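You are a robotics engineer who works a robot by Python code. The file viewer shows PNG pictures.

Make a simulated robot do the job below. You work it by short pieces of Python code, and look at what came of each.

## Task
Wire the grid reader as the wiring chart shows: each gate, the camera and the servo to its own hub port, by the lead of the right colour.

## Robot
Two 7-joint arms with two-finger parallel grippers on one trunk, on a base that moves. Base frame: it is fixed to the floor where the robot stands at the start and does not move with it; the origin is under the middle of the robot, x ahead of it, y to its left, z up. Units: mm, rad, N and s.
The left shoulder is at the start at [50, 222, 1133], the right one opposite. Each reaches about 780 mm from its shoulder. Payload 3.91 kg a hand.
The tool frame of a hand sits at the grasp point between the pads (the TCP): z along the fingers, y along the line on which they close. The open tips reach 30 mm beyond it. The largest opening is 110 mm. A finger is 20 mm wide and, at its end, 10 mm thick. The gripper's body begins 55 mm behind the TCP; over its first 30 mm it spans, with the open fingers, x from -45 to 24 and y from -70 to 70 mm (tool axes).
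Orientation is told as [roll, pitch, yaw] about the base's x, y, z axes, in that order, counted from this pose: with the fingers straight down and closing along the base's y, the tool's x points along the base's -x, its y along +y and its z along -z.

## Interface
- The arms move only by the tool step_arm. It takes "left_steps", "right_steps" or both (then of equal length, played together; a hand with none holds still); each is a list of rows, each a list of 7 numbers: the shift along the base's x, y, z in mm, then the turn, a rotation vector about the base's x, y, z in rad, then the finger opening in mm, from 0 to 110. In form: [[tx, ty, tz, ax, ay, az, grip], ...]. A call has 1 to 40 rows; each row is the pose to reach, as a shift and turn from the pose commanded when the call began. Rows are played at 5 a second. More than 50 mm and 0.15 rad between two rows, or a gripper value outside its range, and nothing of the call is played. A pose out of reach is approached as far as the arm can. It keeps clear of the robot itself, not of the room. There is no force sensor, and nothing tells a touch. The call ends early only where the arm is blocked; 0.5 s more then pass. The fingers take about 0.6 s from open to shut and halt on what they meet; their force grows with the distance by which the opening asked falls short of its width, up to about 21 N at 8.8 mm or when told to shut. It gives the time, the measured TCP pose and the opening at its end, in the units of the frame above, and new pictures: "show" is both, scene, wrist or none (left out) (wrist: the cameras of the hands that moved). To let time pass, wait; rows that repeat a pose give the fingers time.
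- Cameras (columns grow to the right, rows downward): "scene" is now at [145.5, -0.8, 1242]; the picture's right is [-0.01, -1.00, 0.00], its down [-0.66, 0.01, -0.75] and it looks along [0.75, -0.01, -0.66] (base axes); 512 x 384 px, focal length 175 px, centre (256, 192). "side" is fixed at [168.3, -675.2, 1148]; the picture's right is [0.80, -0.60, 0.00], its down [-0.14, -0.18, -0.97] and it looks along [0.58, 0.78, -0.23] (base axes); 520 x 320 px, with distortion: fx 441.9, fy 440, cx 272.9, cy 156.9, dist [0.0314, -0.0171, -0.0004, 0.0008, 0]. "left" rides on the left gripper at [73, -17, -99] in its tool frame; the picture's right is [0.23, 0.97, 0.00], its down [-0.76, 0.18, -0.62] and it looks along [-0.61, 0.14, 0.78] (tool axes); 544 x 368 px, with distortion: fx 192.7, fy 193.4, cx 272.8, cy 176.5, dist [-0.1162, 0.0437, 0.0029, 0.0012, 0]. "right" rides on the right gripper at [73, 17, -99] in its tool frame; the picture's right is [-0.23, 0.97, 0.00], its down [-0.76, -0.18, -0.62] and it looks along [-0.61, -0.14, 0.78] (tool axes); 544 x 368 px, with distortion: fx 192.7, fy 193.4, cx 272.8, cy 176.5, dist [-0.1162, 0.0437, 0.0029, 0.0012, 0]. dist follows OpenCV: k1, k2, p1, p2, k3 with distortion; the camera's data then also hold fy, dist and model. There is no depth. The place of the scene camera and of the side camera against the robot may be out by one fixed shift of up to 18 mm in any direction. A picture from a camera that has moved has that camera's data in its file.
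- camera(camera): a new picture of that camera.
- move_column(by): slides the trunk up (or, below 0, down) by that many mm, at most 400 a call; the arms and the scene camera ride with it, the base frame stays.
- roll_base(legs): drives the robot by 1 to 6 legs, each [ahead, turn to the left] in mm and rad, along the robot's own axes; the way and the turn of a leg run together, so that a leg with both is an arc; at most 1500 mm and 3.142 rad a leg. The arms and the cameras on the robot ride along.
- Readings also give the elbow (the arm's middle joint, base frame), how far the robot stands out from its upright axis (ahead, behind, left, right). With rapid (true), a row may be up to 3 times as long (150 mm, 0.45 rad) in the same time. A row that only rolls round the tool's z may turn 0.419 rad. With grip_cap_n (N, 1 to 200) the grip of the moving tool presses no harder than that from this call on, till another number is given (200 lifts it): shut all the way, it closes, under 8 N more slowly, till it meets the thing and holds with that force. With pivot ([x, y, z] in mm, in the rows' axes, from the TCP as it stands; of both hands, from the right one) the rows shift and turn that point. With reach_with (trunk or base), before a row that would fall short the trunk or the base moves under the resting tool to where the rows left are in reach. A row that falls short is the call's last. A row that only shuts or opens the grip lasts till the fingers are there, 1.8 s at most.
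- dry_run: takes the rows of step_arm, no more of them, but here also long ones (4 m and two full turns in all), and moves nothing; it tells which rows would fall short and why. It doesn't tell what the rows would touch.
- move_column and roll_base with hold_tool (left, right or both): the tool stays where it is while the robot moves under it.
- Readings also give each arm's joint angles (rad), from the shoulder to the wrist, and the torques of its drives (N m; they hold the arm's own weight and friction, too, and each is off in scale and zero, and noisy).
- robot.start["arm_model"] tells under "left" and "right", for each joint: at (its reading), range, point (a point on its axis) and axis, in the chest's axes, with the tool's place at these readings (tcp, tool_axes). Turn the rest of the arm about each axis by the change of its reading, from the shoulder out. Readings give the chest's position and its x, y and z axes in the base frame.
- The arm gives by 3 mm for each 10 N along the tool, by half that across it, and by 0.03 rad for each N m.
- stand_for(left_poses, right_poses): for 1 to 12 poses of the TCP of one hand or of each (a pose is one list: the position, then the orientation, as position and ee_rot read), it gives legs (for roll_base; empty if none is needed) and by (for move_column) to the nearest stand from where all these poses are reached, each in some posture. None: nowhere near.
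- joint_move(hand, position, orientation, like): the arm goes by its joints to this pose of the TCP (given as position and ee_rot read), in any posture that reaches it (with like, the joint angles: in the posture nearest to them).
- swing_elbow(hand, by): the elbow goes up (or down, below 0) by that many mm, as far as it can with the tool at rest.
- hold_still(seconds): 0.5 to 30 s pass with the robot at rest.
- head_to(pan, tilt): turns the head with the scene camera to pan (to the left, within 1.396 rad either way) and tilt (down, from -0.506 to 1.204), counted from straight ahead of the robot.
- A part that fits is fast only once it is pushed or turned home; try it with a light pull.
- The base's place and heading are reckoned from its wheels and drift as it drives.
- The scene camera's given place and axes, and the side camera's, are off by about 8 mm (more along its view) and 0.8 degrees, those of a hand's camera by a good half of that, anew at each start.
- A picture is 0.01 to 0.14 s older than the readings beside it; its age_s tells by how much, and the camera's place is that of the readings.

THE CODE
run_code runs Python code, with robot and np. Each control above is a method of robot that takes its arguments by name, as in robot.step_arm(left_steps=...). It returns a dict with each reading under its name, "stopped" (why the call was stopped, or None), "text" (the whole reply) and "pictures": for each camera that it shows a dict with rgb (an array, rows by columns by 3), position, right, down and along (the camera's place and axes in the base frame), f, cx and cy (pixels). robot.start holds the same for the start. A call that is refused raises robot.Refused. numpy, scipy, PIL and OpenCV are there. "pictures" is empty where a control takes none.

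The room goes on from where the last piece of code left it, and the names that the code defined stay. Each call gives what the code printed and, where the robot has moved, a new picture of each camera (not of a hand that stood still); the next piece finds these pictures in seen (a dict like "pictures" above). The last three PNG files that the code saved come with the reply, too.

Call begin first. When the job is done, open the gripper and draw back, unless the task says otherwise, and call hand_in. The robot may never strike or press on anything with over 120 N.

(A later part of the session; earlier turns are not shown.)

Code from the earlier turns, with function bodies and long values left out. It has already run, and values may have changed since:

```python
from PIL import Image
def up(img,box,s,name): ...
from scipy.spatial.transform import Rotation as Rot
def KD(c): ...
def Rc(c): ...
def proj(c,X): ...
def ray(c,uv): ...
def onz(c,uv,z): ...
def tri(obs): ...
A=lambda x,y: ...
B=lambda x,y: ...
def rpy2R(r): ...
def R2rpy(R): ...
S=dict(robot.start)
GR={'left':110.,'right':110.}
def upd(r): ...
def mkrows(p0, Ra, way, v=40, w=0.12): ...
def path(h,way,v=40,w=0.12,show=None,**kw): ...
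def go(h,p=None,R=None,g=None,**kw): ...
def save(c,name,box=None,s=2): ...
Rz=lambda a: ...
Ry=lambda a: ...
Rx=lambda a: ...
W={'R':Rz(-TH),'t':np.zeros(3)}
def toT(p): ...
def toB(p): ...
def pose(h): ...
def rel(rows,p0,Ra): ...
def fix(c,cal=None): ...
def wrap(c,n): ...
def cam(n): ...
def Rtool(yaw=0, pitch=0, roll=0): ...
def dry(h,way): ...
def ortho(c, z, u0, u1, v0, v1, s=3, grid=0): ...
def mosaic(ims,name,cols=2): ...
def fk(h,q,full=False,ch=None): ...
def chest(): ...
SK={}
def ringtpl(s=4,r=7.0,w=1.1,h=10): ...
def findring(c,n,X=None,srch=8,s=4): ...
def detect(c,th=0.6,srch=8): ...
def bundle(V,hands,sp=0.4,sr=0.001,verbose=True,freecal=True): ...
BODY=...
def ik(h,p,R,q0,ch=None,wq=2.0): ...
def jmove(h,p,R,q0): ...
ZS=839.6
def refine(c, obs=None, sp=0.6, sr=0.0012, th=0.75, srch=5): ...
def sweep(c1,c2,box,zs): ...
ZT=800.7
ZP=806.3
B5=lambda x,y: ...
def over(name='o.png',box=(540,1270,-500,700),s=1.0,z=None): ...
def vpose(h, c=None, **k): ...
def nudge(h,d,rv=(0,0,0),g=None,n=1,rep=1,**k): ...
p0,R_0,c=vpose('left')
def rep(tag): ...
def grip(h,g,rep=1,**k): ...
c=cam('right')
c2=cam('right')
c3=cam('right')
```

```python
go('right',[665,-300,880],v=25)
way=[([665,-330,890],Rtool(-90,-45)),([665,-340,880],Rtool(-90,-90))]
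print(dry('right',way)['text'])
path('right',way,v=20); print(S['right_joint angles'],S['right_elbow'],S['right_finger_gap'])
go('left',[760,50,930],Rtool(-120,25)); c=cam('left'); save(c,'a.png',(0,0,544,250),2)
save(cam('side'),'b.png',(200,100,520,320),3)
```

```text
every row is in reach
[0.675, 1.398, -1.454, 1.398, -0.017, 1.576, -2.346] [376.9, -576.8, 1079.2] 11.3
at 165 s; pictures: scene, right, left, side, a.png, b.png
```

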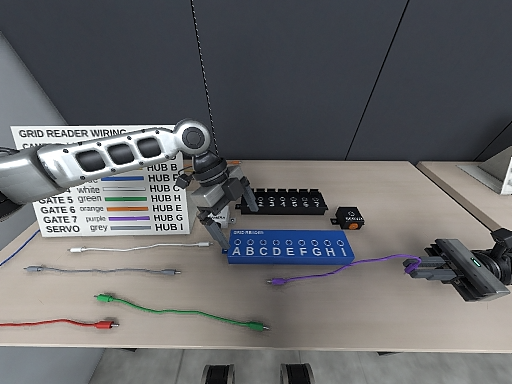

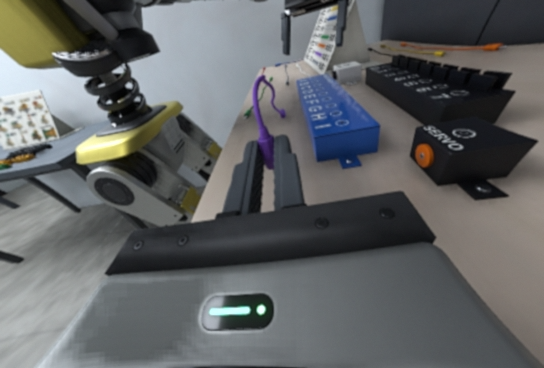

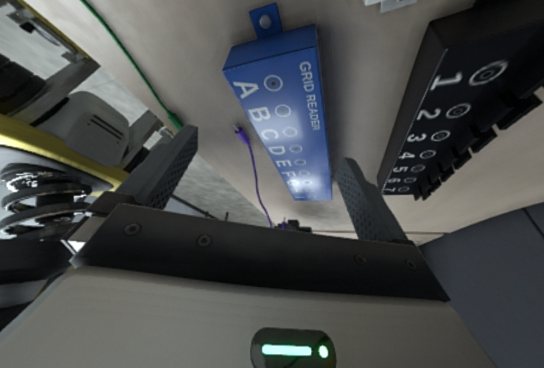

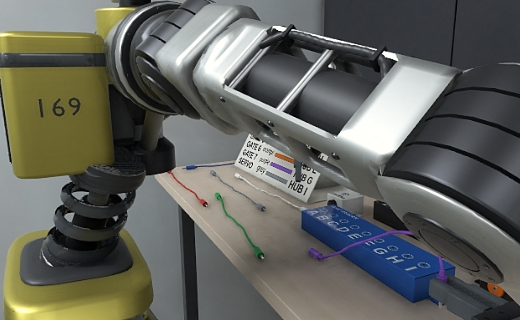

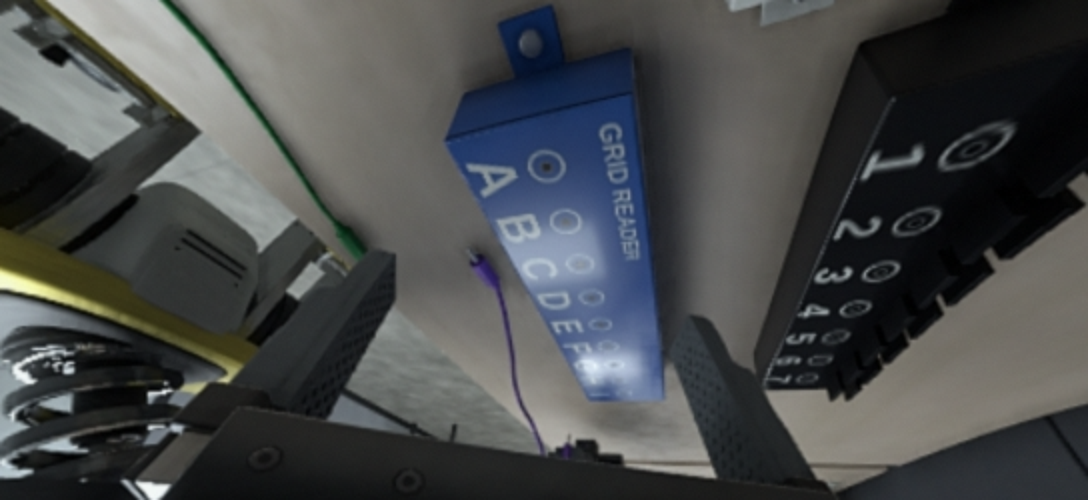

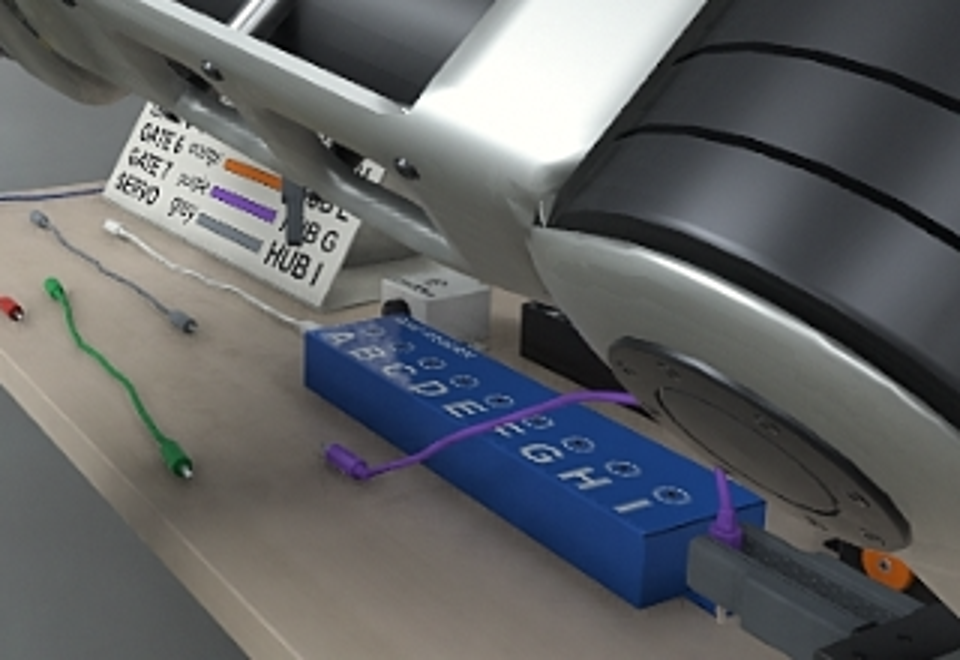

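```python
go('left',[720,150,1000],Rtool(0,0))
way=[([675,-400,890],Rtool(-90,-45)),([690,-480,870],Rtool(-90,0)),([725,-640,845],Rtool(-90,0)),([725,-650,833.5],Rtool(-90,0))]
print(dry('right',way)['text'])
path('right',way,v=25); print(S['right_joint angles'],S['right_elbow'],S['right_finger_gap'])
grip('right',30)
go('right',[725,-650,930]); print(S['right_joint angles'])
over('a.png',(540,1000,-750,400),1.0)
```

```text
every row is in reach
[0.906, 1.365, -1.136, 0.935, -1.538, 1.314, -2.033] [394.7, -576.9, 1093.8] 11.3
[1.093, 1.428, -1.042, 1.018, -1.655, 1.585, -1.998]
at 176 s; pictures: scene, right, left, side, a.png
```

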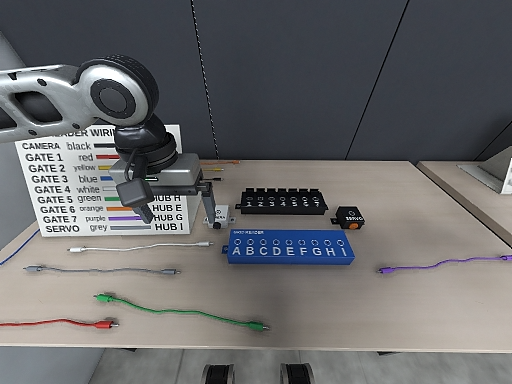

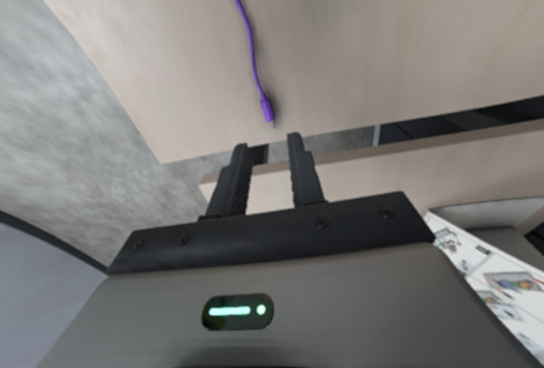

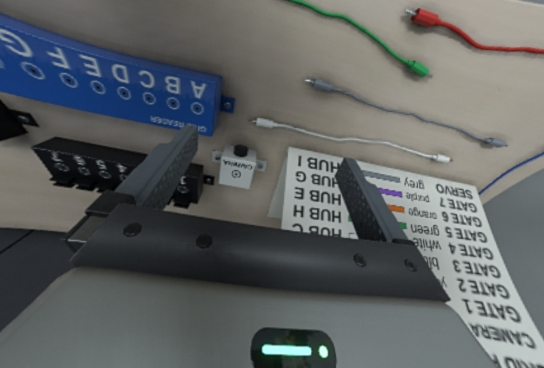

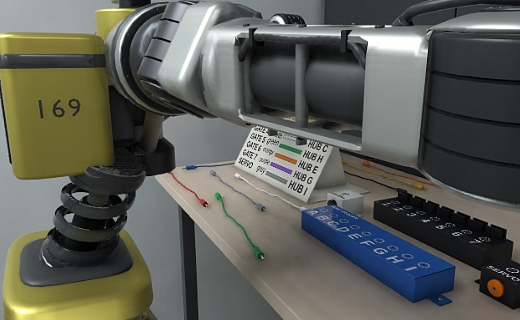

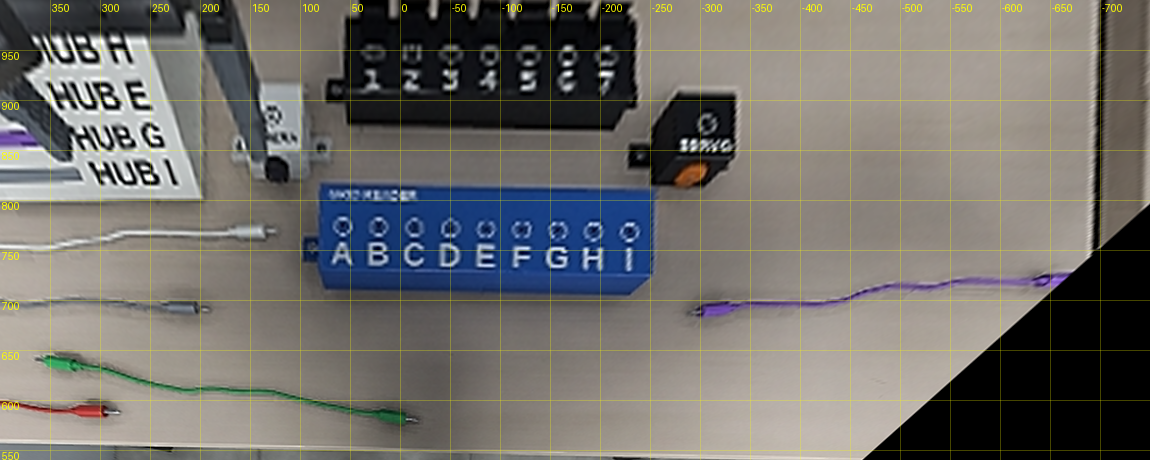

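```python
go('left',[720,230,1010],Rtool(0,0))
way=[([700,-350,940],Rtool(-90,0)),([620,-100,910],Rtool(-95,0)),([584,9,880],Rtool(-98,0)),([584,9,832],Rtool(-98,0))]
t=dry('right',way)['text'];print(t)
if t.startswith('every'):
    path('right',way[:3]); print(S['right_joint angles'],S['right_elbow'])
    c=refine(cam('right')); print(c['n'])
    mosaic([ortho(c,ZP,545,625,-40,80,6,10)],'a.png',1)
```

```text
every row is in reach
[1.258, 0.18, -1.599, 2.236, -1.869, 1.7, 0.621] [648.9, -355.7, 1039.6]
5
at 181 s; pictures: scene, right, left, side, a.png
```

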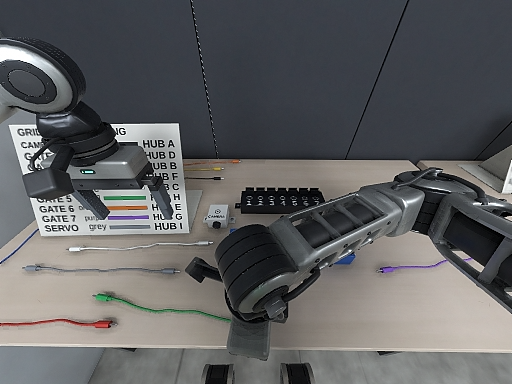

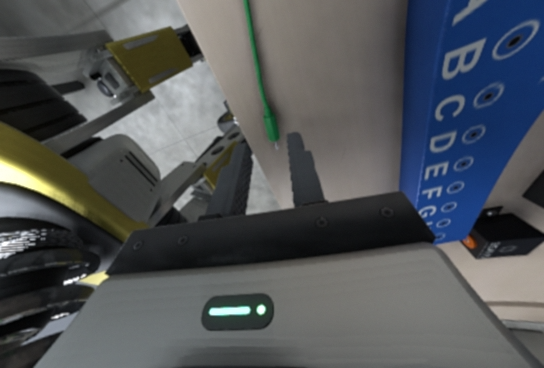

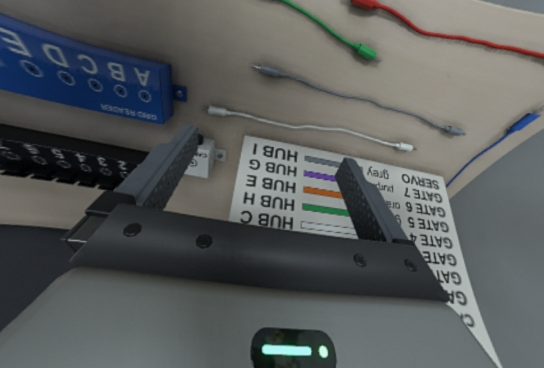

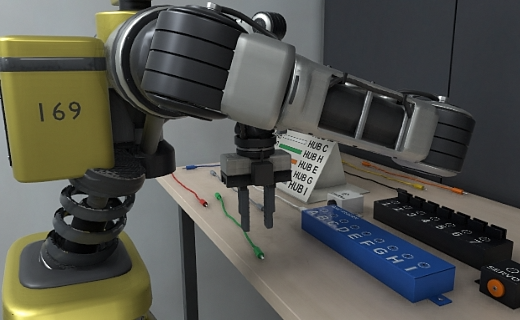

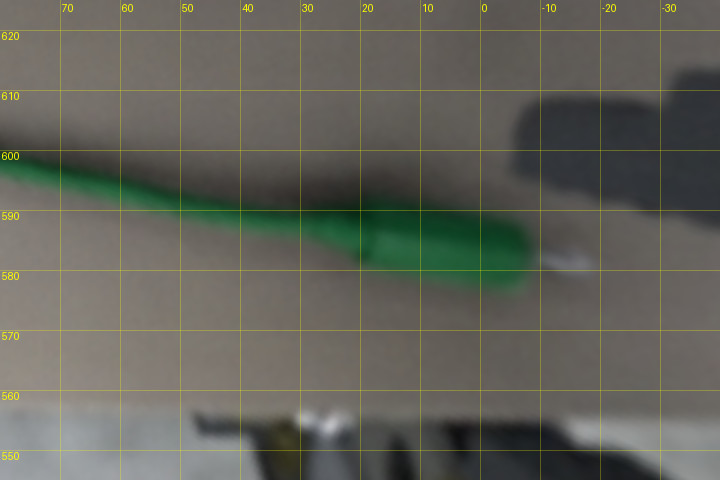

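```python
go('right',[584.5,7,845],Rtool(-98,0),26,v=20)
go('right',[584.5,7,832.5],Rtool(-98,0),26,v=8)
grip('right',0); print(S['right_finger_gap'])
if S['right_finger_gap']>8:
    path('right',[([590,0,855],Rtool(-98,0)),([630,-120,855],Rtool(-90,0)),([640,-400,855],Rtool(-90,0)),([645,-640,845],Rtool(-90,0)),([645,-650,833.5],Rtool(-90,0))],v=25); print(S['right_joint angles'],S['right_finger_gap'])
    grip('right',30)
    go('right',[645,-650,930]); go('right',[720,-400,960]); print(S['right_joint angles'])
over('a.png',(540,1000,-750,400),1.0)
```

```text
11.1
[1.208, 1.644, -1.635, 1.239, -1.4, 1.182, -2.0] 11.5
[1.281, 1.494, -1.197, 1.976, -1.557, 1.66, -1.084]
at 194 s; pictures: scene, right, side, a.png
```

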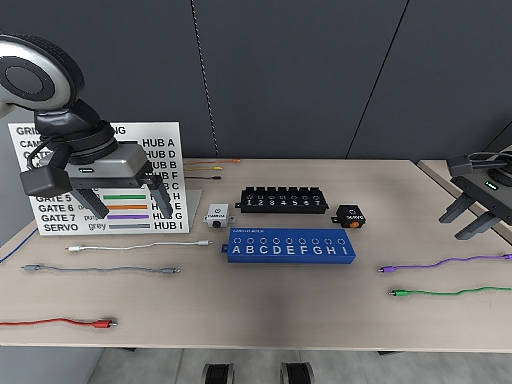

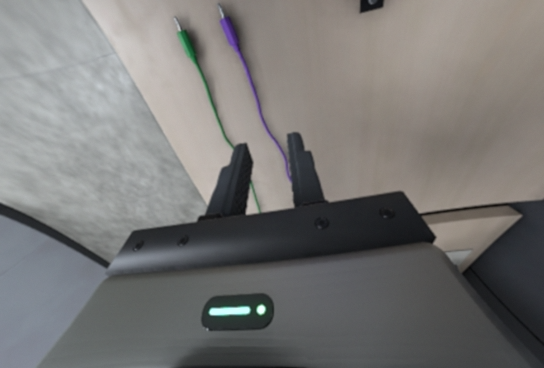

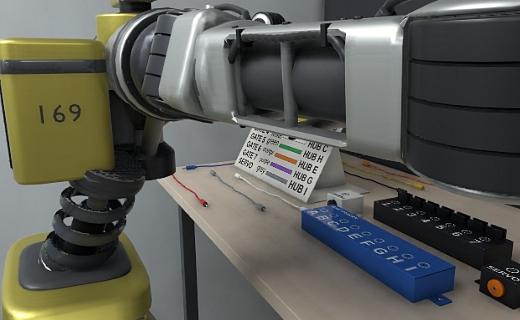

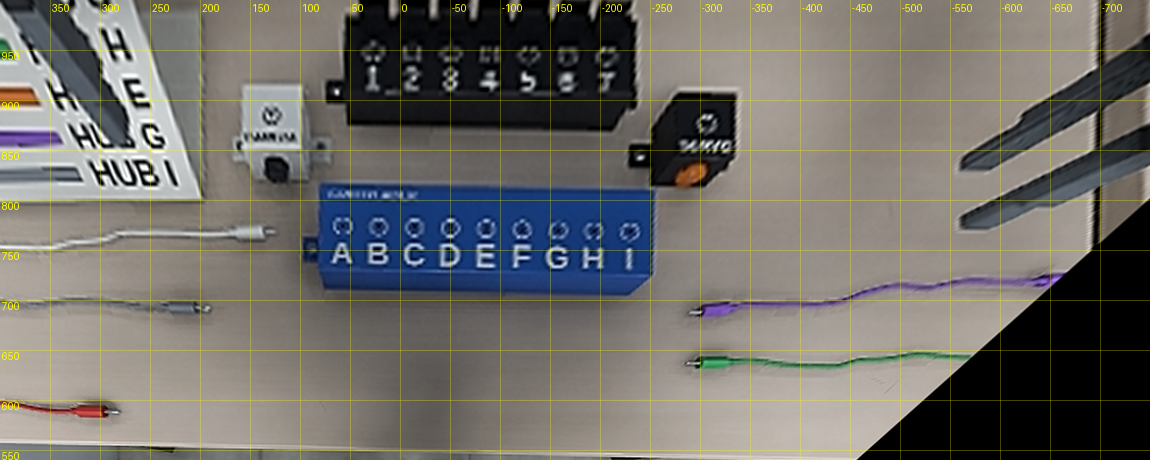

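```python
def onv(c,uv,v):
    d=ray(c,uv)[0]; return c['position']+d*(v-c['position'][1])/d[1]
cb=fix(BODY); un=lambda x,y:((1088-x)/2-.5,(736-y)/2-.5)
for n,xy in [('pelvis far',(492,482)),('pelvis near',(405,520)),('pelvis back',(302,535)),('thigh far',(488,520)),('thigh near',(400,590)),('thigh near2',(480,660)),('chest',(495,380))]:
    print(n,[onv(cb,un(*xy),v).round() for v in(-150,-90,0,90,150)])
go('left',[680,300,1020],Rtool(0,0))
way=[([850,-200,980],Rtool(-150,-20)),([1020,-30,930],Rtool(-160,-65))]
t=dry('right',way)['text'];print(t)
if t.startswith('every'):
    path('right',way); print(S['right_joint angles'],S['right_elbow'])
    c=cam('right'); cB1=c; save(c,'b.png',(0,0,544,250),2)
    mosaic([ortho(c,ZP,950,1300,-50,450,2.5,50)],'a.png',1)
```

```text
pelvis far [array([ 345., -150.,  886.]), array([322., -90., 875.]), array([286.,   0., 858.]), array([251.,  90., 841.]), array([227., 150., 829.])]
pelvis near [array([ 250., -150.,  860.]), array([208., -90., 844.]), array([147.,   0., 820.]), array([ 85.,  90., 796.]), array([ 44., 150., 780.])]
pelvis back [array([ 121., -150.,  855.]), array([ 56., -90., 838.]), array([-41.,   0., 813.]), array([-138.,   90.,  787.]), array([-203.,  150.,  770.])]
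thigh far [array([ 335., -150.,  852.]), array([309., -90., 834.]), array([271.,   0., 808.]), array([232.,  90., 782.]), array([207., 150., 765.])]
thigh near [array([ 229., -150.,  791.]), array([184., -90., 763.]), array([116.,   0., 720.]), array([ 49.,  90., 677.]), array([  4., 150., 648.])]
thigh near2 [array([ 299., -150.,  718.]), array([267., -90., 676.]), array([219.,   0., 613.]), array([171.,  90., 550.]), array([139., 150., 508.])]
chest [array([ 365., -150.,  975.]), array([345., -90., 980.]), array([315.,   0., 988.]), array([286.,  90., 996.]), array([ 266.,  150., 1001.])]
every row is in reach
[1.121, 0.374, -1.279, 1.375, -2.852, 0.735, 0.976] [617.7, -413.1, 1014.4]
at 198 s; pictures: scene, right, left, side, b.png, a.png
```

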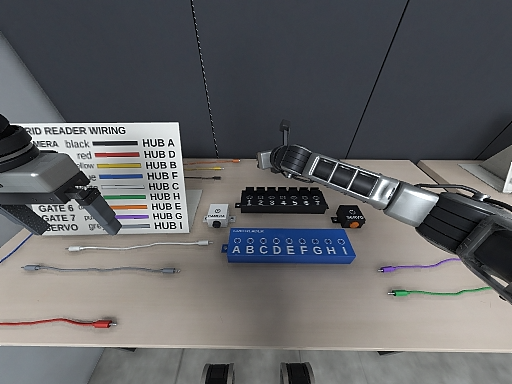

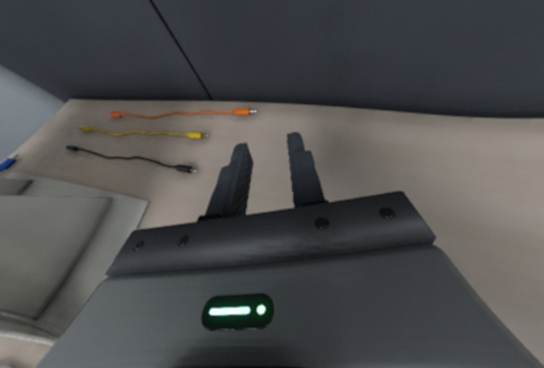

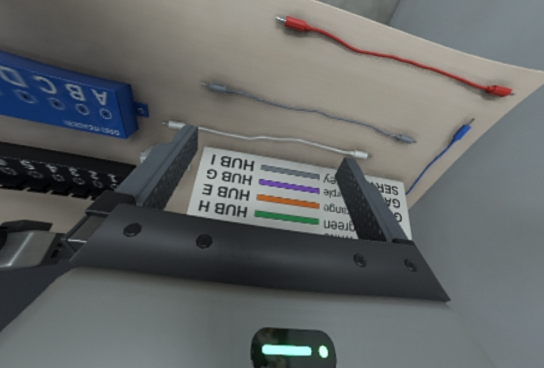

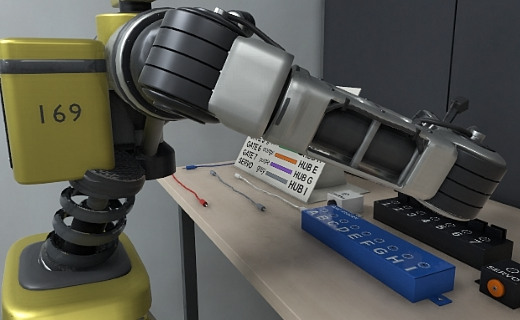

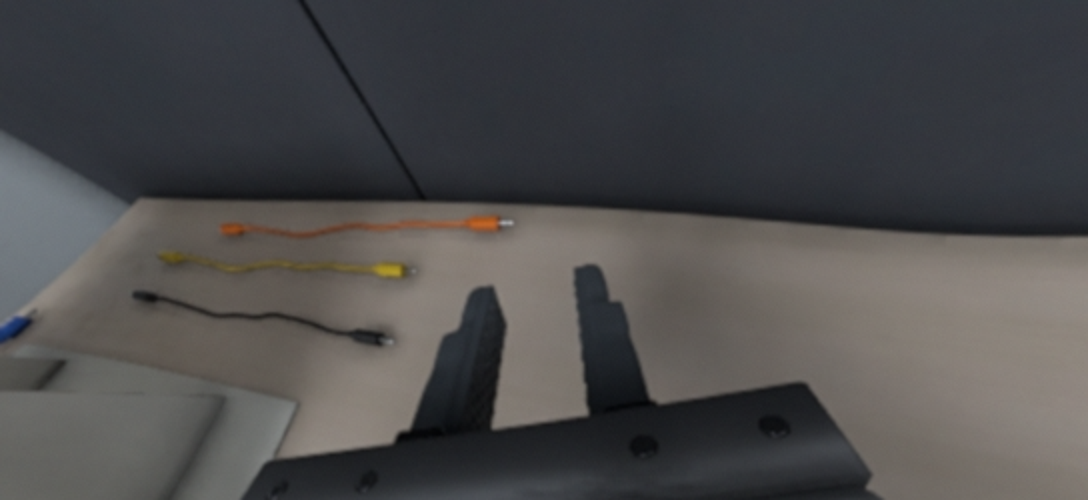

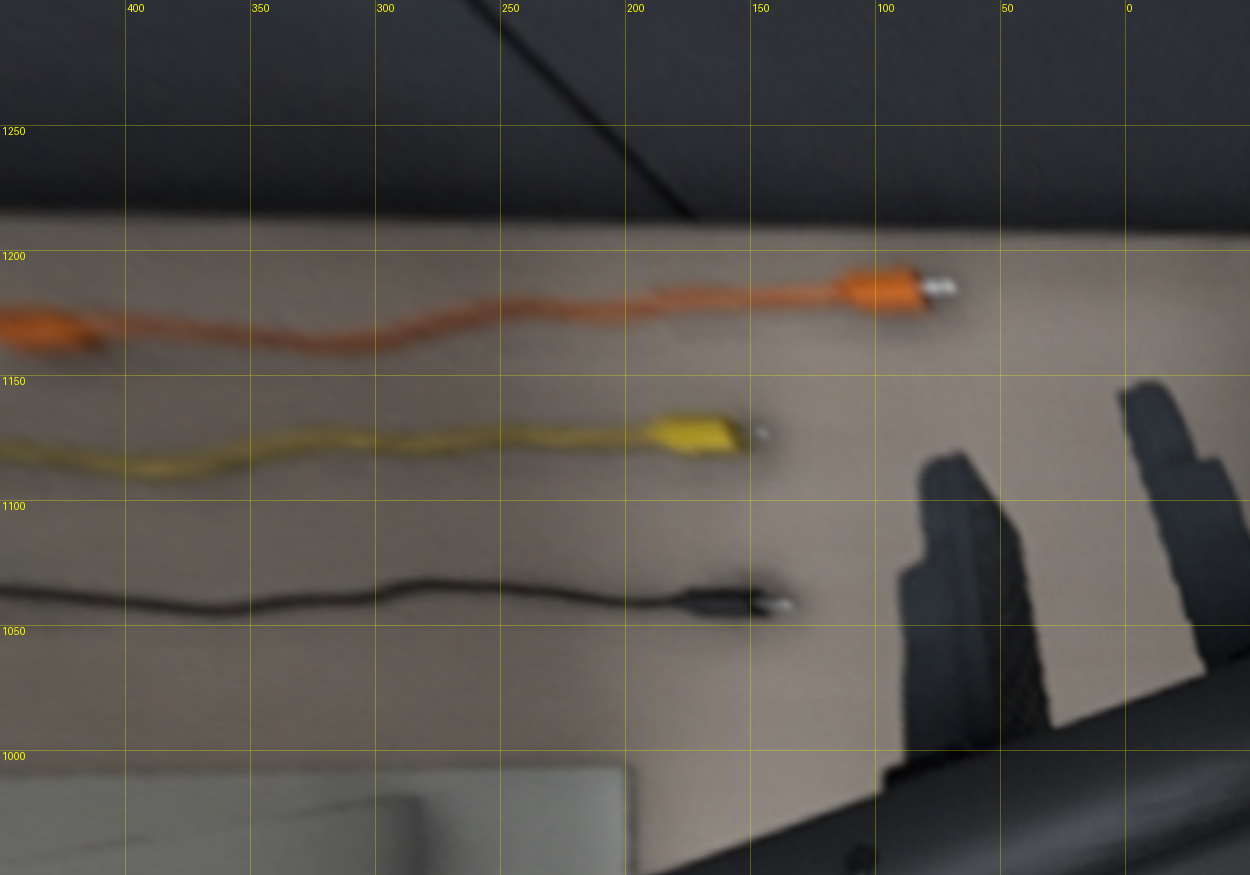

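```python
path('right',[([850,-200,1000],Rtool(-150,-20)),([730,-300,990],Rtool(-150,-10))])
go('left',[660,240,1000],Rtool(0,0))
r=upd(robot.roll_base(legs=[[105,0],[0,0.245]])); print(chest(),S['stands out'])
def register(h,c=None,srch=12,apply=True):
    # re-tie the table frame to the sockets after a move of the base (planar correction)
    c=c or cam(h); o=detect(c,0.78,srch)
    X=np.array([SK[n] for n in o]); Y=onz(fix(c),np.array(list(o.values())),ZS)
    mx,my=X.mean(0),Y.mean(0); a=X-mx; b=Y-my
    ang=np.arctan2((b[:,0]*a[:,1]-b[:,1]*a[:,0]).sum(),(b[:,0]*a[:,0]+b[:,1]*a[:,1]).sum())
    Q=Rz(ang); t=mx-Q@my; print('register',list(o),'shift',(mx-my).round(1),'ang',round(ang,4),'res',np.abs(Y@Q.T+t-X).max().round(2))
    if apply: W['R']=Q@W['R']; W['t']=Q@W['t']+t
go('right',[830,-80,950],Rtool(-160,-25)); register('right'); register('right'); print(S['right_joint angles'])
```

```text
STOPPED: stopped in leg 1: the robot was blocked (the scanner: something stands in the base's way); the commanded pose is now the measured one
(array([ 444.358,    0.686, 1131.   ]), array([[ 1.   , -0.003,  0.   ],
       [ 0.003,  1.   ,  0.   ],
       [ 0.   ,  0.   ,  1.   ]])) [443.0, 293.0, 553.0, 576.0]
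register ['A', 'B', '1', '2', '3', '4', '5', '6', '7', 'servo'] shift [0.5 0.3 0. ] ang 0.0012 res 0.5
register ['A', 'B', '1', '2', '3', '4', '5', '6', '7', 'servo'] shift [-0. -0.  0.] ang -0.0 res 0.54
[1.372, 0.677, -1.395, 2.269, -2.065, 1.557, 1.203]
at 208 s; pictures: scene, right, left, side
```

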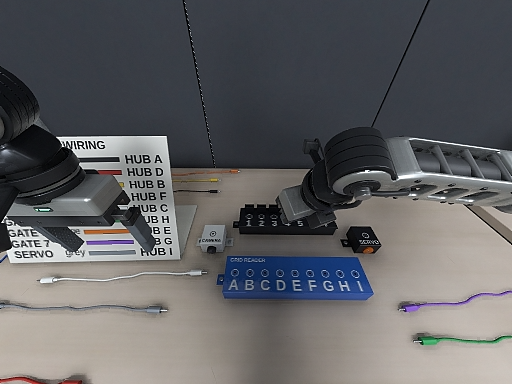

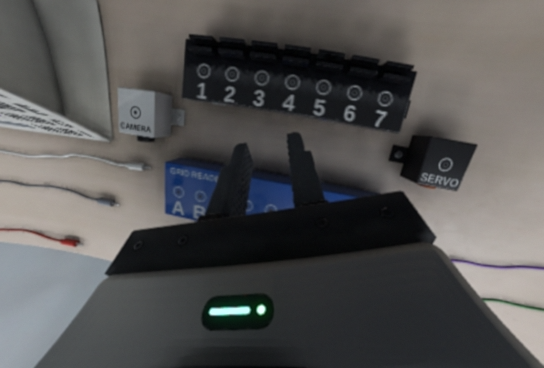

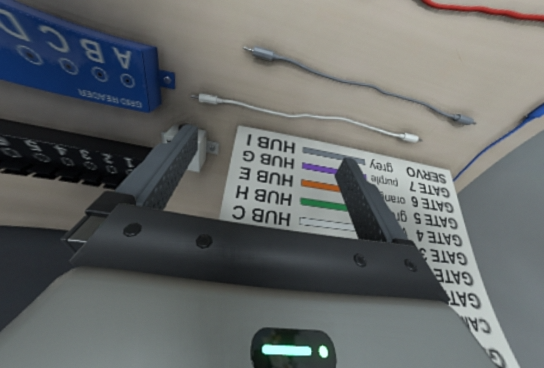

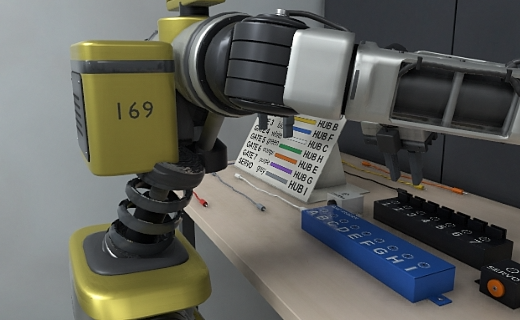

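```python
go('right',[750,-260,1000],Rtool(-150,-10))
r=upd(robot.roll_base(legs=[[-25,0],[0,0.35]])); print(chest(),S['stands out'])
go('right',[830,-80,950],Rtool(-160,-25)); register('right'); register('right'); print(S['right_joint angles'])
C1=np.array([-10,0,30.])
def pickpose(ctr,head,th,back=0,zc=None):
    # ctr: plug body centre (u,v); head: heading (deg) in which the fingers point; th: lean; the finger's low corner goes to ctr - back*dir
    R=Rtool(head+180,-th); d=np.array([np.cos(np.radians(head)),np.sin(np.radians(head)),0])
    c=np.array([ctr[0],ctr[1],ZT+1 if zc is None else zc])-back*d
    return c-R@C1,R
for n,ctr,hd,th in [('black',(1059,158),70,50),('black',(1059,158),55,50),('yellow',(1126,170),55,50),('yellow',(1126,170),45,50),('orange',(1184,96),45,50),('orange',(1184,96),38,55)]:
    p,R=pickpose(ctr,hd,th); print(n,hd,th,dry('right',[(p+[0,0,60],R),(p,R)])['text'][:260])
```

```text
STOPPED: stopped in leg 2: the robot was blocked (the scanner: something stands in the base's way); the commanded pose is now the measured one
(array([ 420.402,    1.258, 1137.3  ]), array([[ 0.977, -0.212,  0.   ],
       [ 0.212,  0.977,  0.   ],
       [ 0.   ,  0.   ,  1.   ]])) [381.0, 293.0, 553.0, 577.0]
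register ['A', 'B', '1', '2', '3', '4', '5', '6', '7', 'servo'] shift [0.1 1.2 0. ] ang 0.0034 res 0.55
register ['A', 'B', '1', '2', '3', '4', '5', '6', '7', 'servo'] shift [-0. -0.  0.] ang -0.0 res 0.54
[1.272, 0.955, -1.307, 2.363, -2.087, 1.555, 1.215]
black 70 50 every row is in reach
black 55 50 every row is in reach
yellow 55 50 right hand would fall short: row 2 (row 2: the arm is stretched; short by 39.0 mm and 0.0 rad; the last pose is in reach with the trunk moved by -50.0 mm; with reach_with the robot looks for a place from which the rows are in reach)
yellow 45 50 every row is in reach
orange 45 50 right hand would fall short: row 1, 2 (row 1: the arm is stretched; short by 9.0 mm and 0.017 rad; the last pose is in reach with the trunk moved by -100.0 mm; with reach_with the robot looks for a place from which the rows are in reach)
orange 38 55 right hand would fall short: row 2 (row 2: the arm is stretched; short by 34.0 mm and 0.0 rad; the last pose is in reach with the trunk moved by -50.0 mm; with reach_with the robot looks for a place from which the rows are in reach)
at 216 s; pictures: scene, left, side
```

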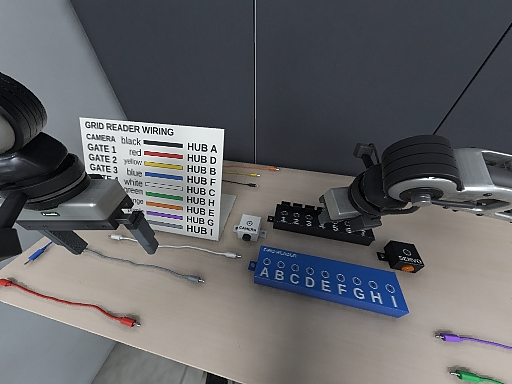

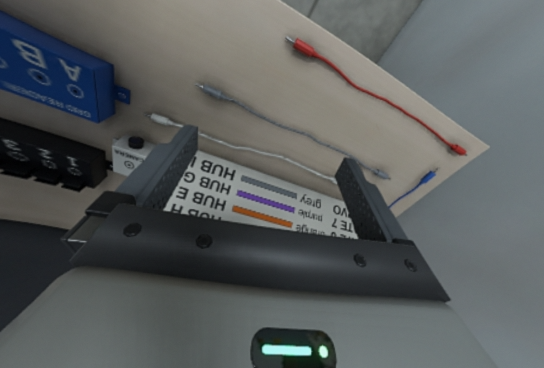

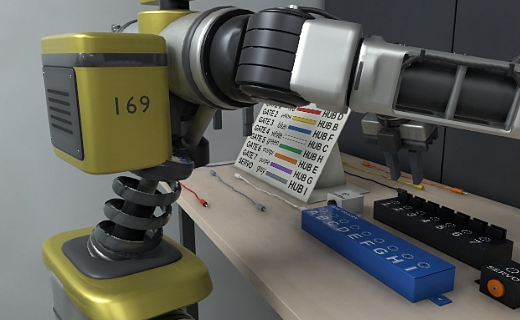

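```python
p,R=pickpose((1059,158),70,50)
path('right',[([950,0,950],Rtool(-130,-40)),(p+[0,0,45],R,34)]); print(S['right_joint angles'],S['right_elbow'])
c=cam('right'); mosaic([ortho(c,ZP,1020,1150,100,220,5,10)],'a.png',1)
```

```text
[1.169, 0.218, -1.241, 0.864, -1.538, 0.717, -0.644] [751.6, -314.4, 1027.7]
at 218 s; pictures: scene, right, side, a.png
```

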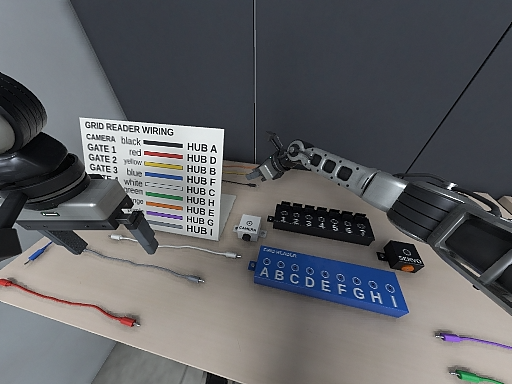

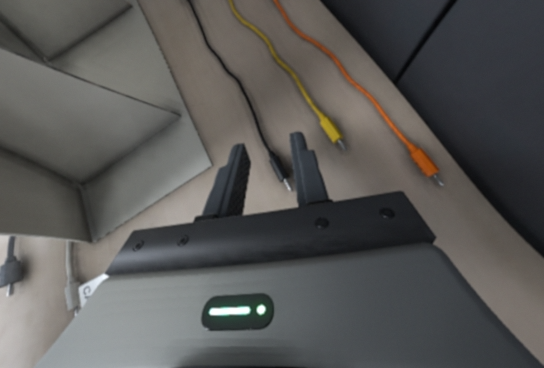

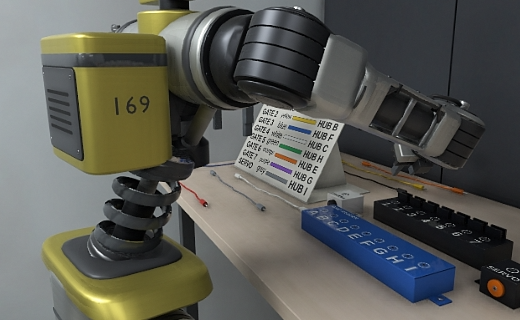

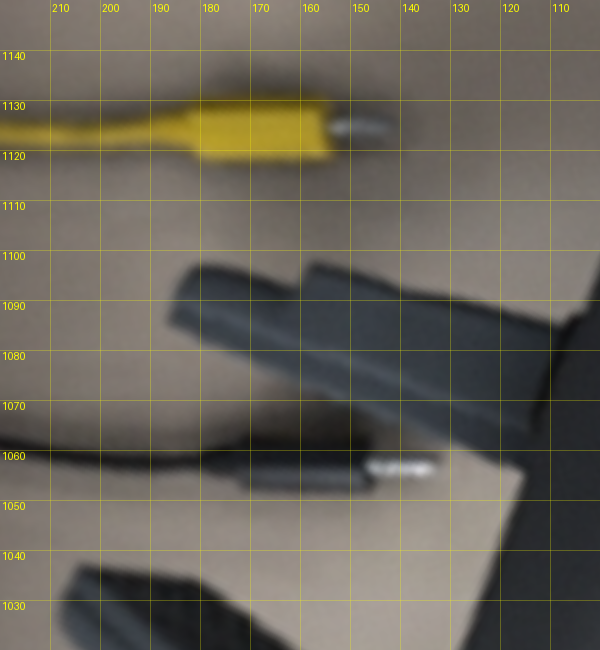

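```python
p,R=pickpose((1057,159),70,50)
go('right',p+[0,0,10],R,32,v=15); go('right',p,R,32,v=5); print(pose('right')[0]-p)
grip('right',0); print(S['right_finger_gap'])
c=cam('right'); save(c,'a.png',(200,80,340,220),4)
if S['right_finger_gap']>8:
    path('right',[(p+[0,-10,25],R),(p+[-10,-120,60],R),(p+[-10,-330,120],Rtool(-90,-50))],v=25); print(S['right_joint angles'],S['right_finger_gap'])
```

```text
[ 0.556 -0.9    0.156]
11.4
[1.162, 0.845, -0.976, 0.913, -1.096, 1.456, -1.41] 11.4
at 225 s; pictures: scene, right, side, a.png
```

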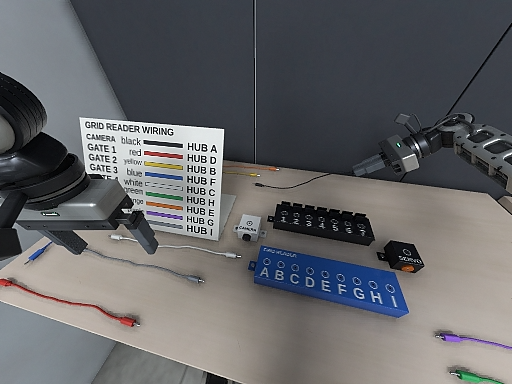

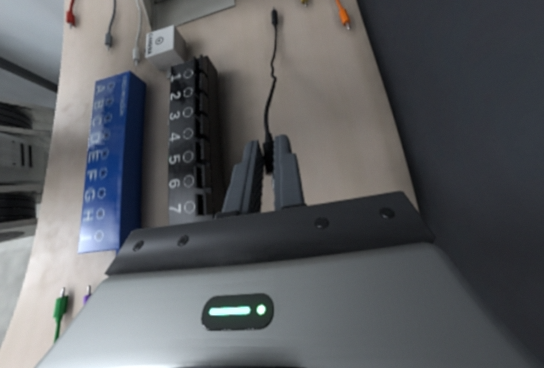

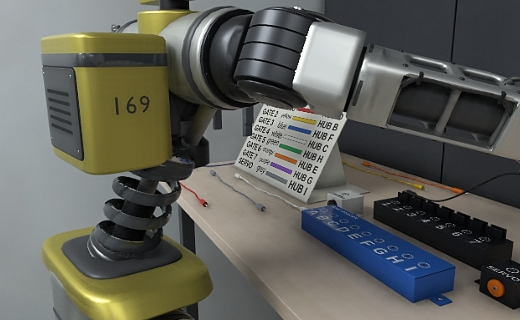

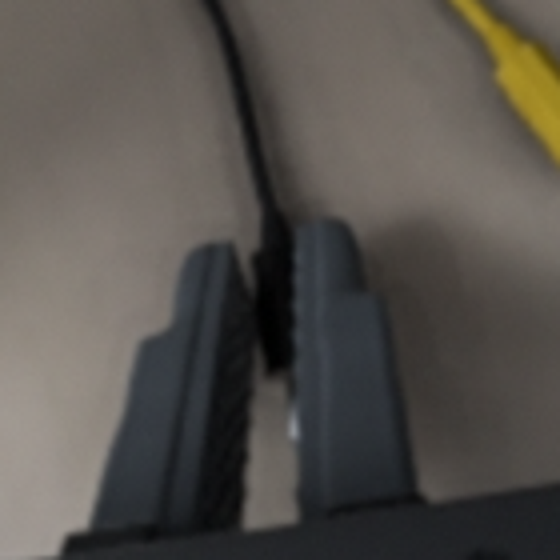

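```python
go('left',[620,360,1020],Rtool(12,0))
way=[([1000,-160,1050],Rtool(-90,-45)),([950,-140,1130],Rtool(-90,-35))]
print(dry('right',way)['text'])
path('right',way,v=20); print(S['right_joint angles'],S['right_finger_gap'])
```

```text
every row is in reach
[1.527, 0.963, -1.004, 1.484, -1.199, 1.658, -0.721] 11.4
at 228 s; pictures: scene, right, left, side
```

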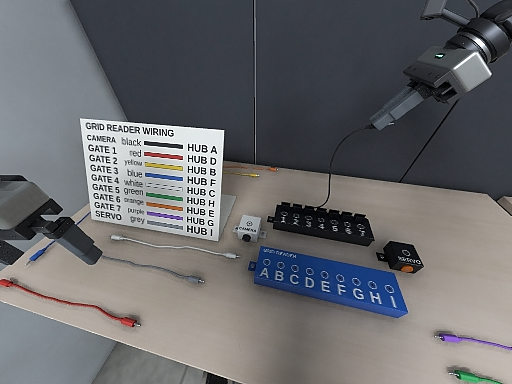

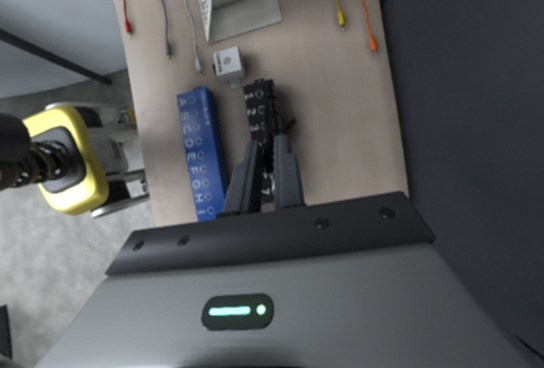

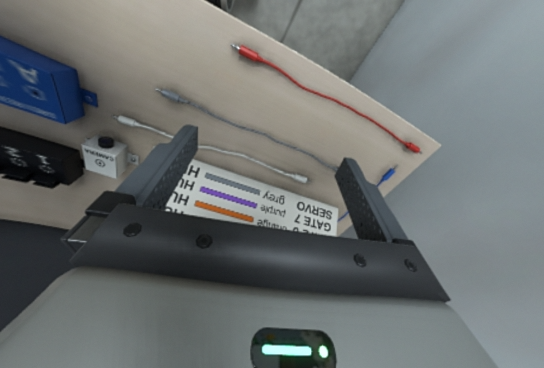

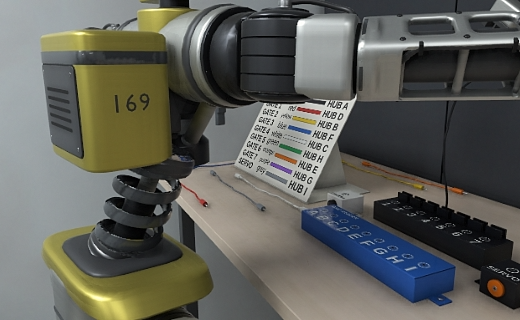

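```python
way=[([975,-100,1180],Rtool(-90,-45)),([950,-40,1235],Rtool(-90,-50))]
t=dry('right',way)['text'];print(t)
path('right',way,v=20); print(S['right_joint angles'],S['right_finger_gap'])
upd(robot.hold_still(seconds=2))
c=cam('side'); save(c,'a.png',(330,60,520,300),3)
```

```text
every row is in reach
[1.663, 0.716, -0.925, 1.33, -1.129, 1.56, -0.55] 11.4
at 233 s; pictures: scene, right, side, a.png
```

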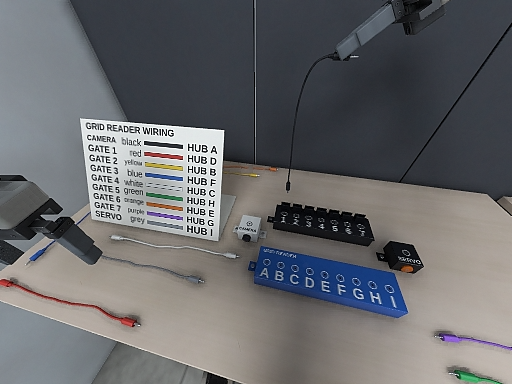

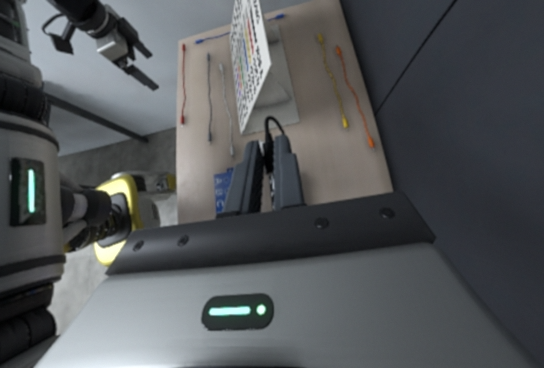

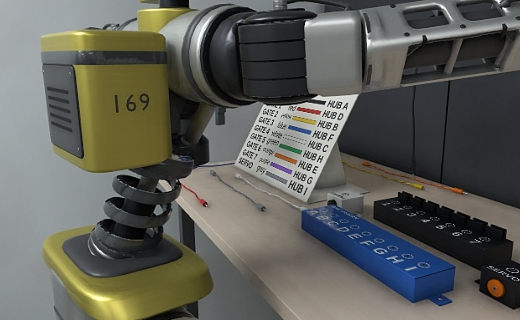

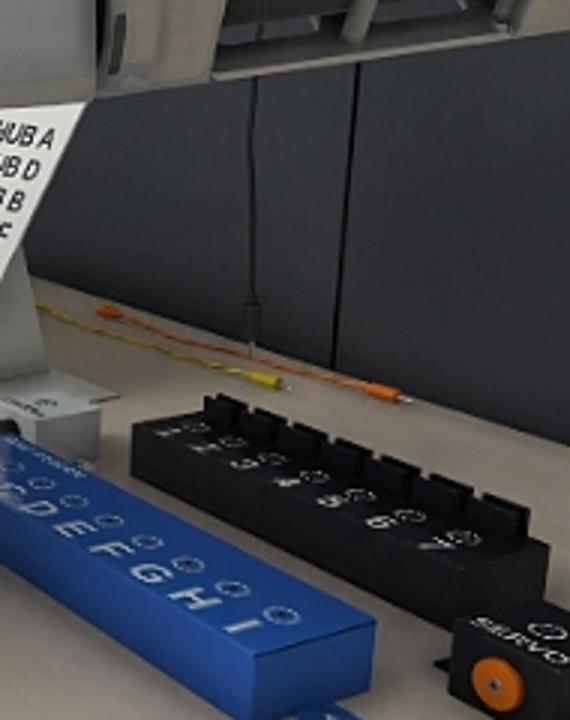

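```python
r=upd(robot.roll_base(legs=[[-290,0]])); print(chest()[0],pose('right')[0])
way=[([650,80,1215],Rtool(-90,-50)),([645,70,1160],Rtool(-90,-50)),([645,30,1080],Rtool(-90,-50)),([645,-60,960],Rtool(-90,-50)),([645,-150,860],Rtool(-90,-50)),([645,-190,829],Rtool(-90,-50))]
t=dry('right',way)['text'];print(t)
if t.startswith('every'):
    path('right',way,v=18); print(S['right_joint angles'],S['right_finger_gap'])
```

```text
[ 139.069  -62.368 1139.7  ] [ 669.337 -105.021 1235.2  ]
every row is in reach
[0.738, 1.028, -1.028, 1.506, -1.091, 0.958, -1.325] 11.4
at 246 s; pictures: scene, right, left, side
```

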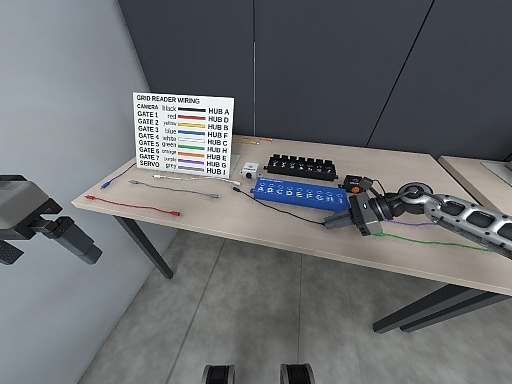

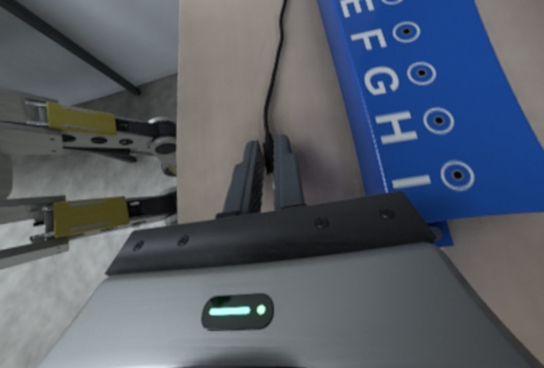

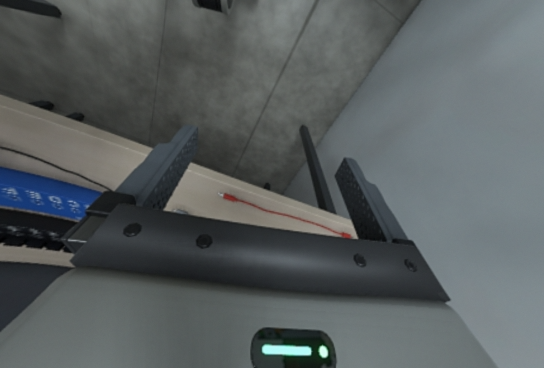

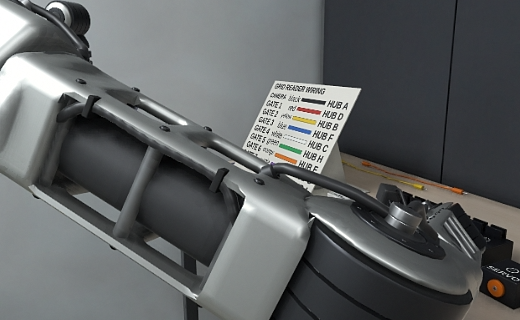

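```python
grip('right',26)
go('right',[630,-200,900],Rtool(-90,-50),v=15); go('right',[600,-250,1000],Rtool(-130,-20))
# obstacles as boxes in the table frame (u0,u1,v0,v1,z0,z1)
OB={'table':(550,1215,-700,700,700,ZT),'hub':(707,795,-235,78,ZT,ZS),'gates':(872,948,-215,50,ZT,ZS),'flags':(933,950,-208,45,ZT,858),'cam':(815,885,90,148,ZT,ZS),'servo':(812,878,-312,-248,ZT,ZS),'wall':(1215,1400,-2000,2000,0,3000),'lwall':(-2000,2000,740,900,0,3000)}
for k in range(8):
    z0=ZT+k*35; OB['chart%d'%k]=(798+k*18,998 if k==0 else 985-k*2,198,625,z0,z0+35)
PLUGGED=[]
def handpts(h,g):
    P=[];L=[]
    def box(x0,x1,y0,y1,z0,z1,l,st=6):
        ax=[np.linspace(a,b,max(2,int(abs(b-a)/st)+1)) for a,b in((x0,x1),(y0,y1),(z0,z1))]
        X=np.stack(np.meshgrid(*ax),-1).reshape(-1,3); P.append(X); L.extend([l]*len(X))
    for s in(1,-1):
        box(-10,10,s*g/2,s*(g/2+10),0,30,'tip',4); box(-10,10,s*g/2,s*(g/2+17),-55,0,'finger',5)
    box(-45,24,-70,70,-85,-55,'body',10); box(-45,45,-65,65,-125,-85,'body2',12); box(-48,48,-48,48,-190,-125,'wrist',16); box(-60,60,-60,60,-240,-150,'wrist2',20)
    y=17 if h=='right' else -17; box(52,100,y-24,y+24,-128,-82,'camera',10)
    return np.concatenate(P),np.array(L)
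def clear(h,p,R,g=None,skip=()):
    P,L=handpts(h,GR[h] if g is None else g); X=P@R.T+p; out=[]
    obs=dict(OB); obs.update({'plug'+n:(SK[n][0]-6,SK[n][0]+6,SK[n][1]-6,SK[n][1]+6,ZS,ZS+36) for n in PLUGGED})
    for n,b in obs.items():
        if n in skip: continue
        b=np.array(b,float).reshape(3,2); d=np.maximum(b[:,0]-X,X-b[:,1]); sd=np.linalg.norm(np.maximum(d,0),axis=1)+np.minimum(d.max(1),0)
        if n=='table':
            m=L!='tip'; i=np.where(m)[0][sd[m].argmin()]; out.append((round(float(sd[i]),1),n,str(L[i])))
            if sd.min()<-1.5: out.append((round(float(sd.min()),1),n,'tip'))
        else: i=sd.argmin(); out.append((round(float(sd[i]),1),n,str(L[i])))
    return sorted(out)[:3]
def chk(h,way,g=None,skip=()):
    p0,Ra=pose(h); rows=mkrows(p0,Ra,[(a[0],a[1],(GR[h] if g is None else g) if len(a)<3 else a[2]) for a in way],15,0.1)
    best={}
    for i,(q,Q,gg) in enumerate(rows):
        for d,n,l in clear(h,q,Q,gg,skip):
            if n not in best or d<best[n][0]: best[n]=(d,n,l,f'{i+1}/{len(rows)}')
    return sorted(best.values())[:3]
print(clear('right',np.array([645,-190,829.]),Rtool(-90,-50),11))
r=upd(robot.roll_base(legs=[[285,0]])); print(chest()[0],pose('right')[0])
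go('right',[830,-80,950],Rtool(-160,-25)); register('right'); register('right'); print(S['right_joint angles'])
```

```text
[(13.8, 'hub', 'body'), (20.6, 'table', 'finger'), (97.0, 'servo', 'body')]
[ 421.174    0.229 1138.8  ] [ 883.513 -188.858 1000.1  ]
register ['A', 'B', '1', '2', '3', '4', '5', '6', '7', 'servo'] shift [-0.5  0.4  0. ] ang 0.0016 res 0.78
register ['A', 'B', '1', '2', '3', '4', '5', '6', '7', 'servo'] shift [-0.  0.  0.] ang 0.0 res 0.76
[1.103, 0.922, -1.133, 2.377, -2.14, 1.648, 1.173]
at 253 s; pictures: scene, right, left, side
```

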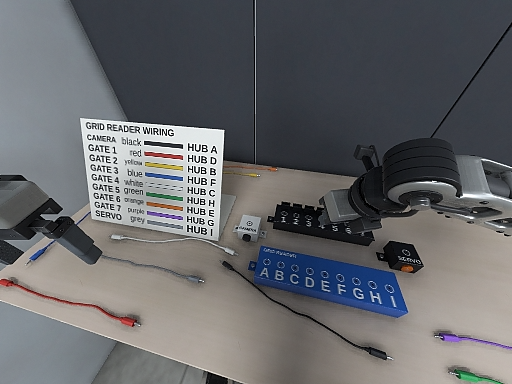

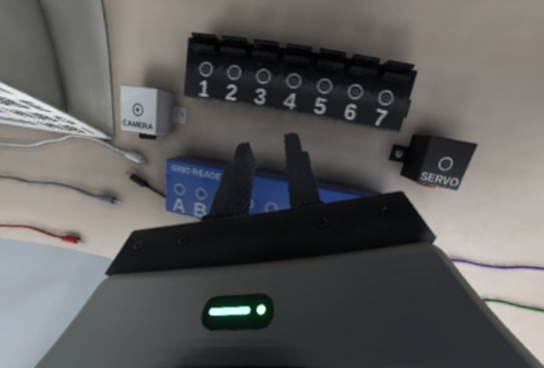

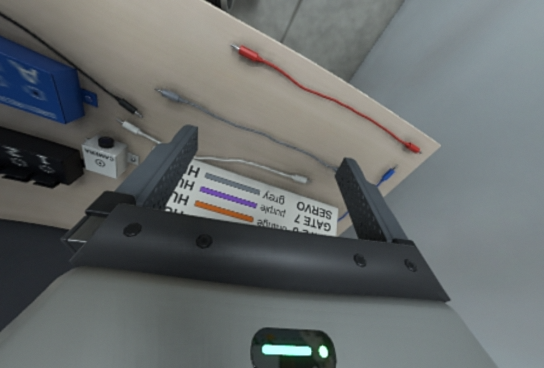

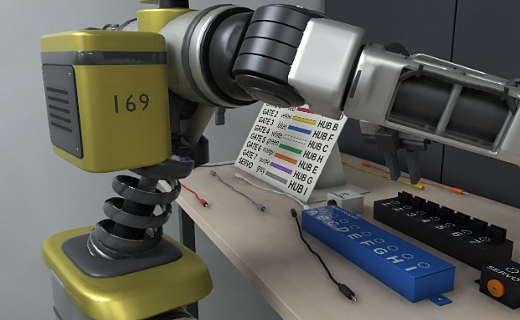

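```python
go('right',[900,-60,1020],Rtool(-150,-40))
go('left',[620,360,1090],Rtool(12,0))
upd(robot.move_column(by=-70)); print(chest()[0])
p,R=pickpose((1123.5,168.5),50,50)
way=[([1000,40,930],Rtool(-135,-50),36),(p+[0,0,35],R,36),(p,R,36)]
print(chk('right',way),dry('right',way)['text'])
path('right',way[:2]); print(S['right_joint angles'],toT(S['right_elbow']))
c=cam('right'); mosaic([ortho(c,ZP,1080,1230,50,220,4,10)],'a.png',1)
```

```text
[ 419.129    0.416 1072.2  ]
[(20.3, 'table', 'finger', '25/25'), (40.8, 'flags', 'wrist2', '25/25'), (48.8, 'chart0', 'body', '25/25')] every row is in reach
off target right [-2.72  -0.479 -1.844] 0.005
time: 259.4
left_position: [671.7, 259.0, 1020.5]
left_ee_rot: [0.005, 0.0, 0.049]
left_finger_gap: 109.8
left_joint angles: [1.854, 1.426, -1.285, 2.3, 1.997, -1.957, 0.96]
left_joint torques: [4.53, -1.63, 5.03, -2.22, 0.07, 0.14, 0.08]
left_elbow: [495.6, 453.9, 1094.4]
right_position: [1121.6, -23.7, 861.8]
right_ee_rot: [-0.004, 0.868, -2.434]
right_finger_gap: 36.3
right_joint angles: [1.269, 0.045, -1.119, 0.656, -1.957, 0.723, -0.182]
right_joint torques: [18.22, -0.04, 5.39, 3.11, 0.08, -0.93, 0.13]
right_elbow: [761.4, -261.8, 990.8]
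right joints allow a turn about the tool's z of: [
[1.269, 0.045, -1.119, 0.656, -1.957, 0.723, -0.182] [ 793.409 -138.117  990.8  ]
at 259 s; pictures: scene, right, side, a.png
```

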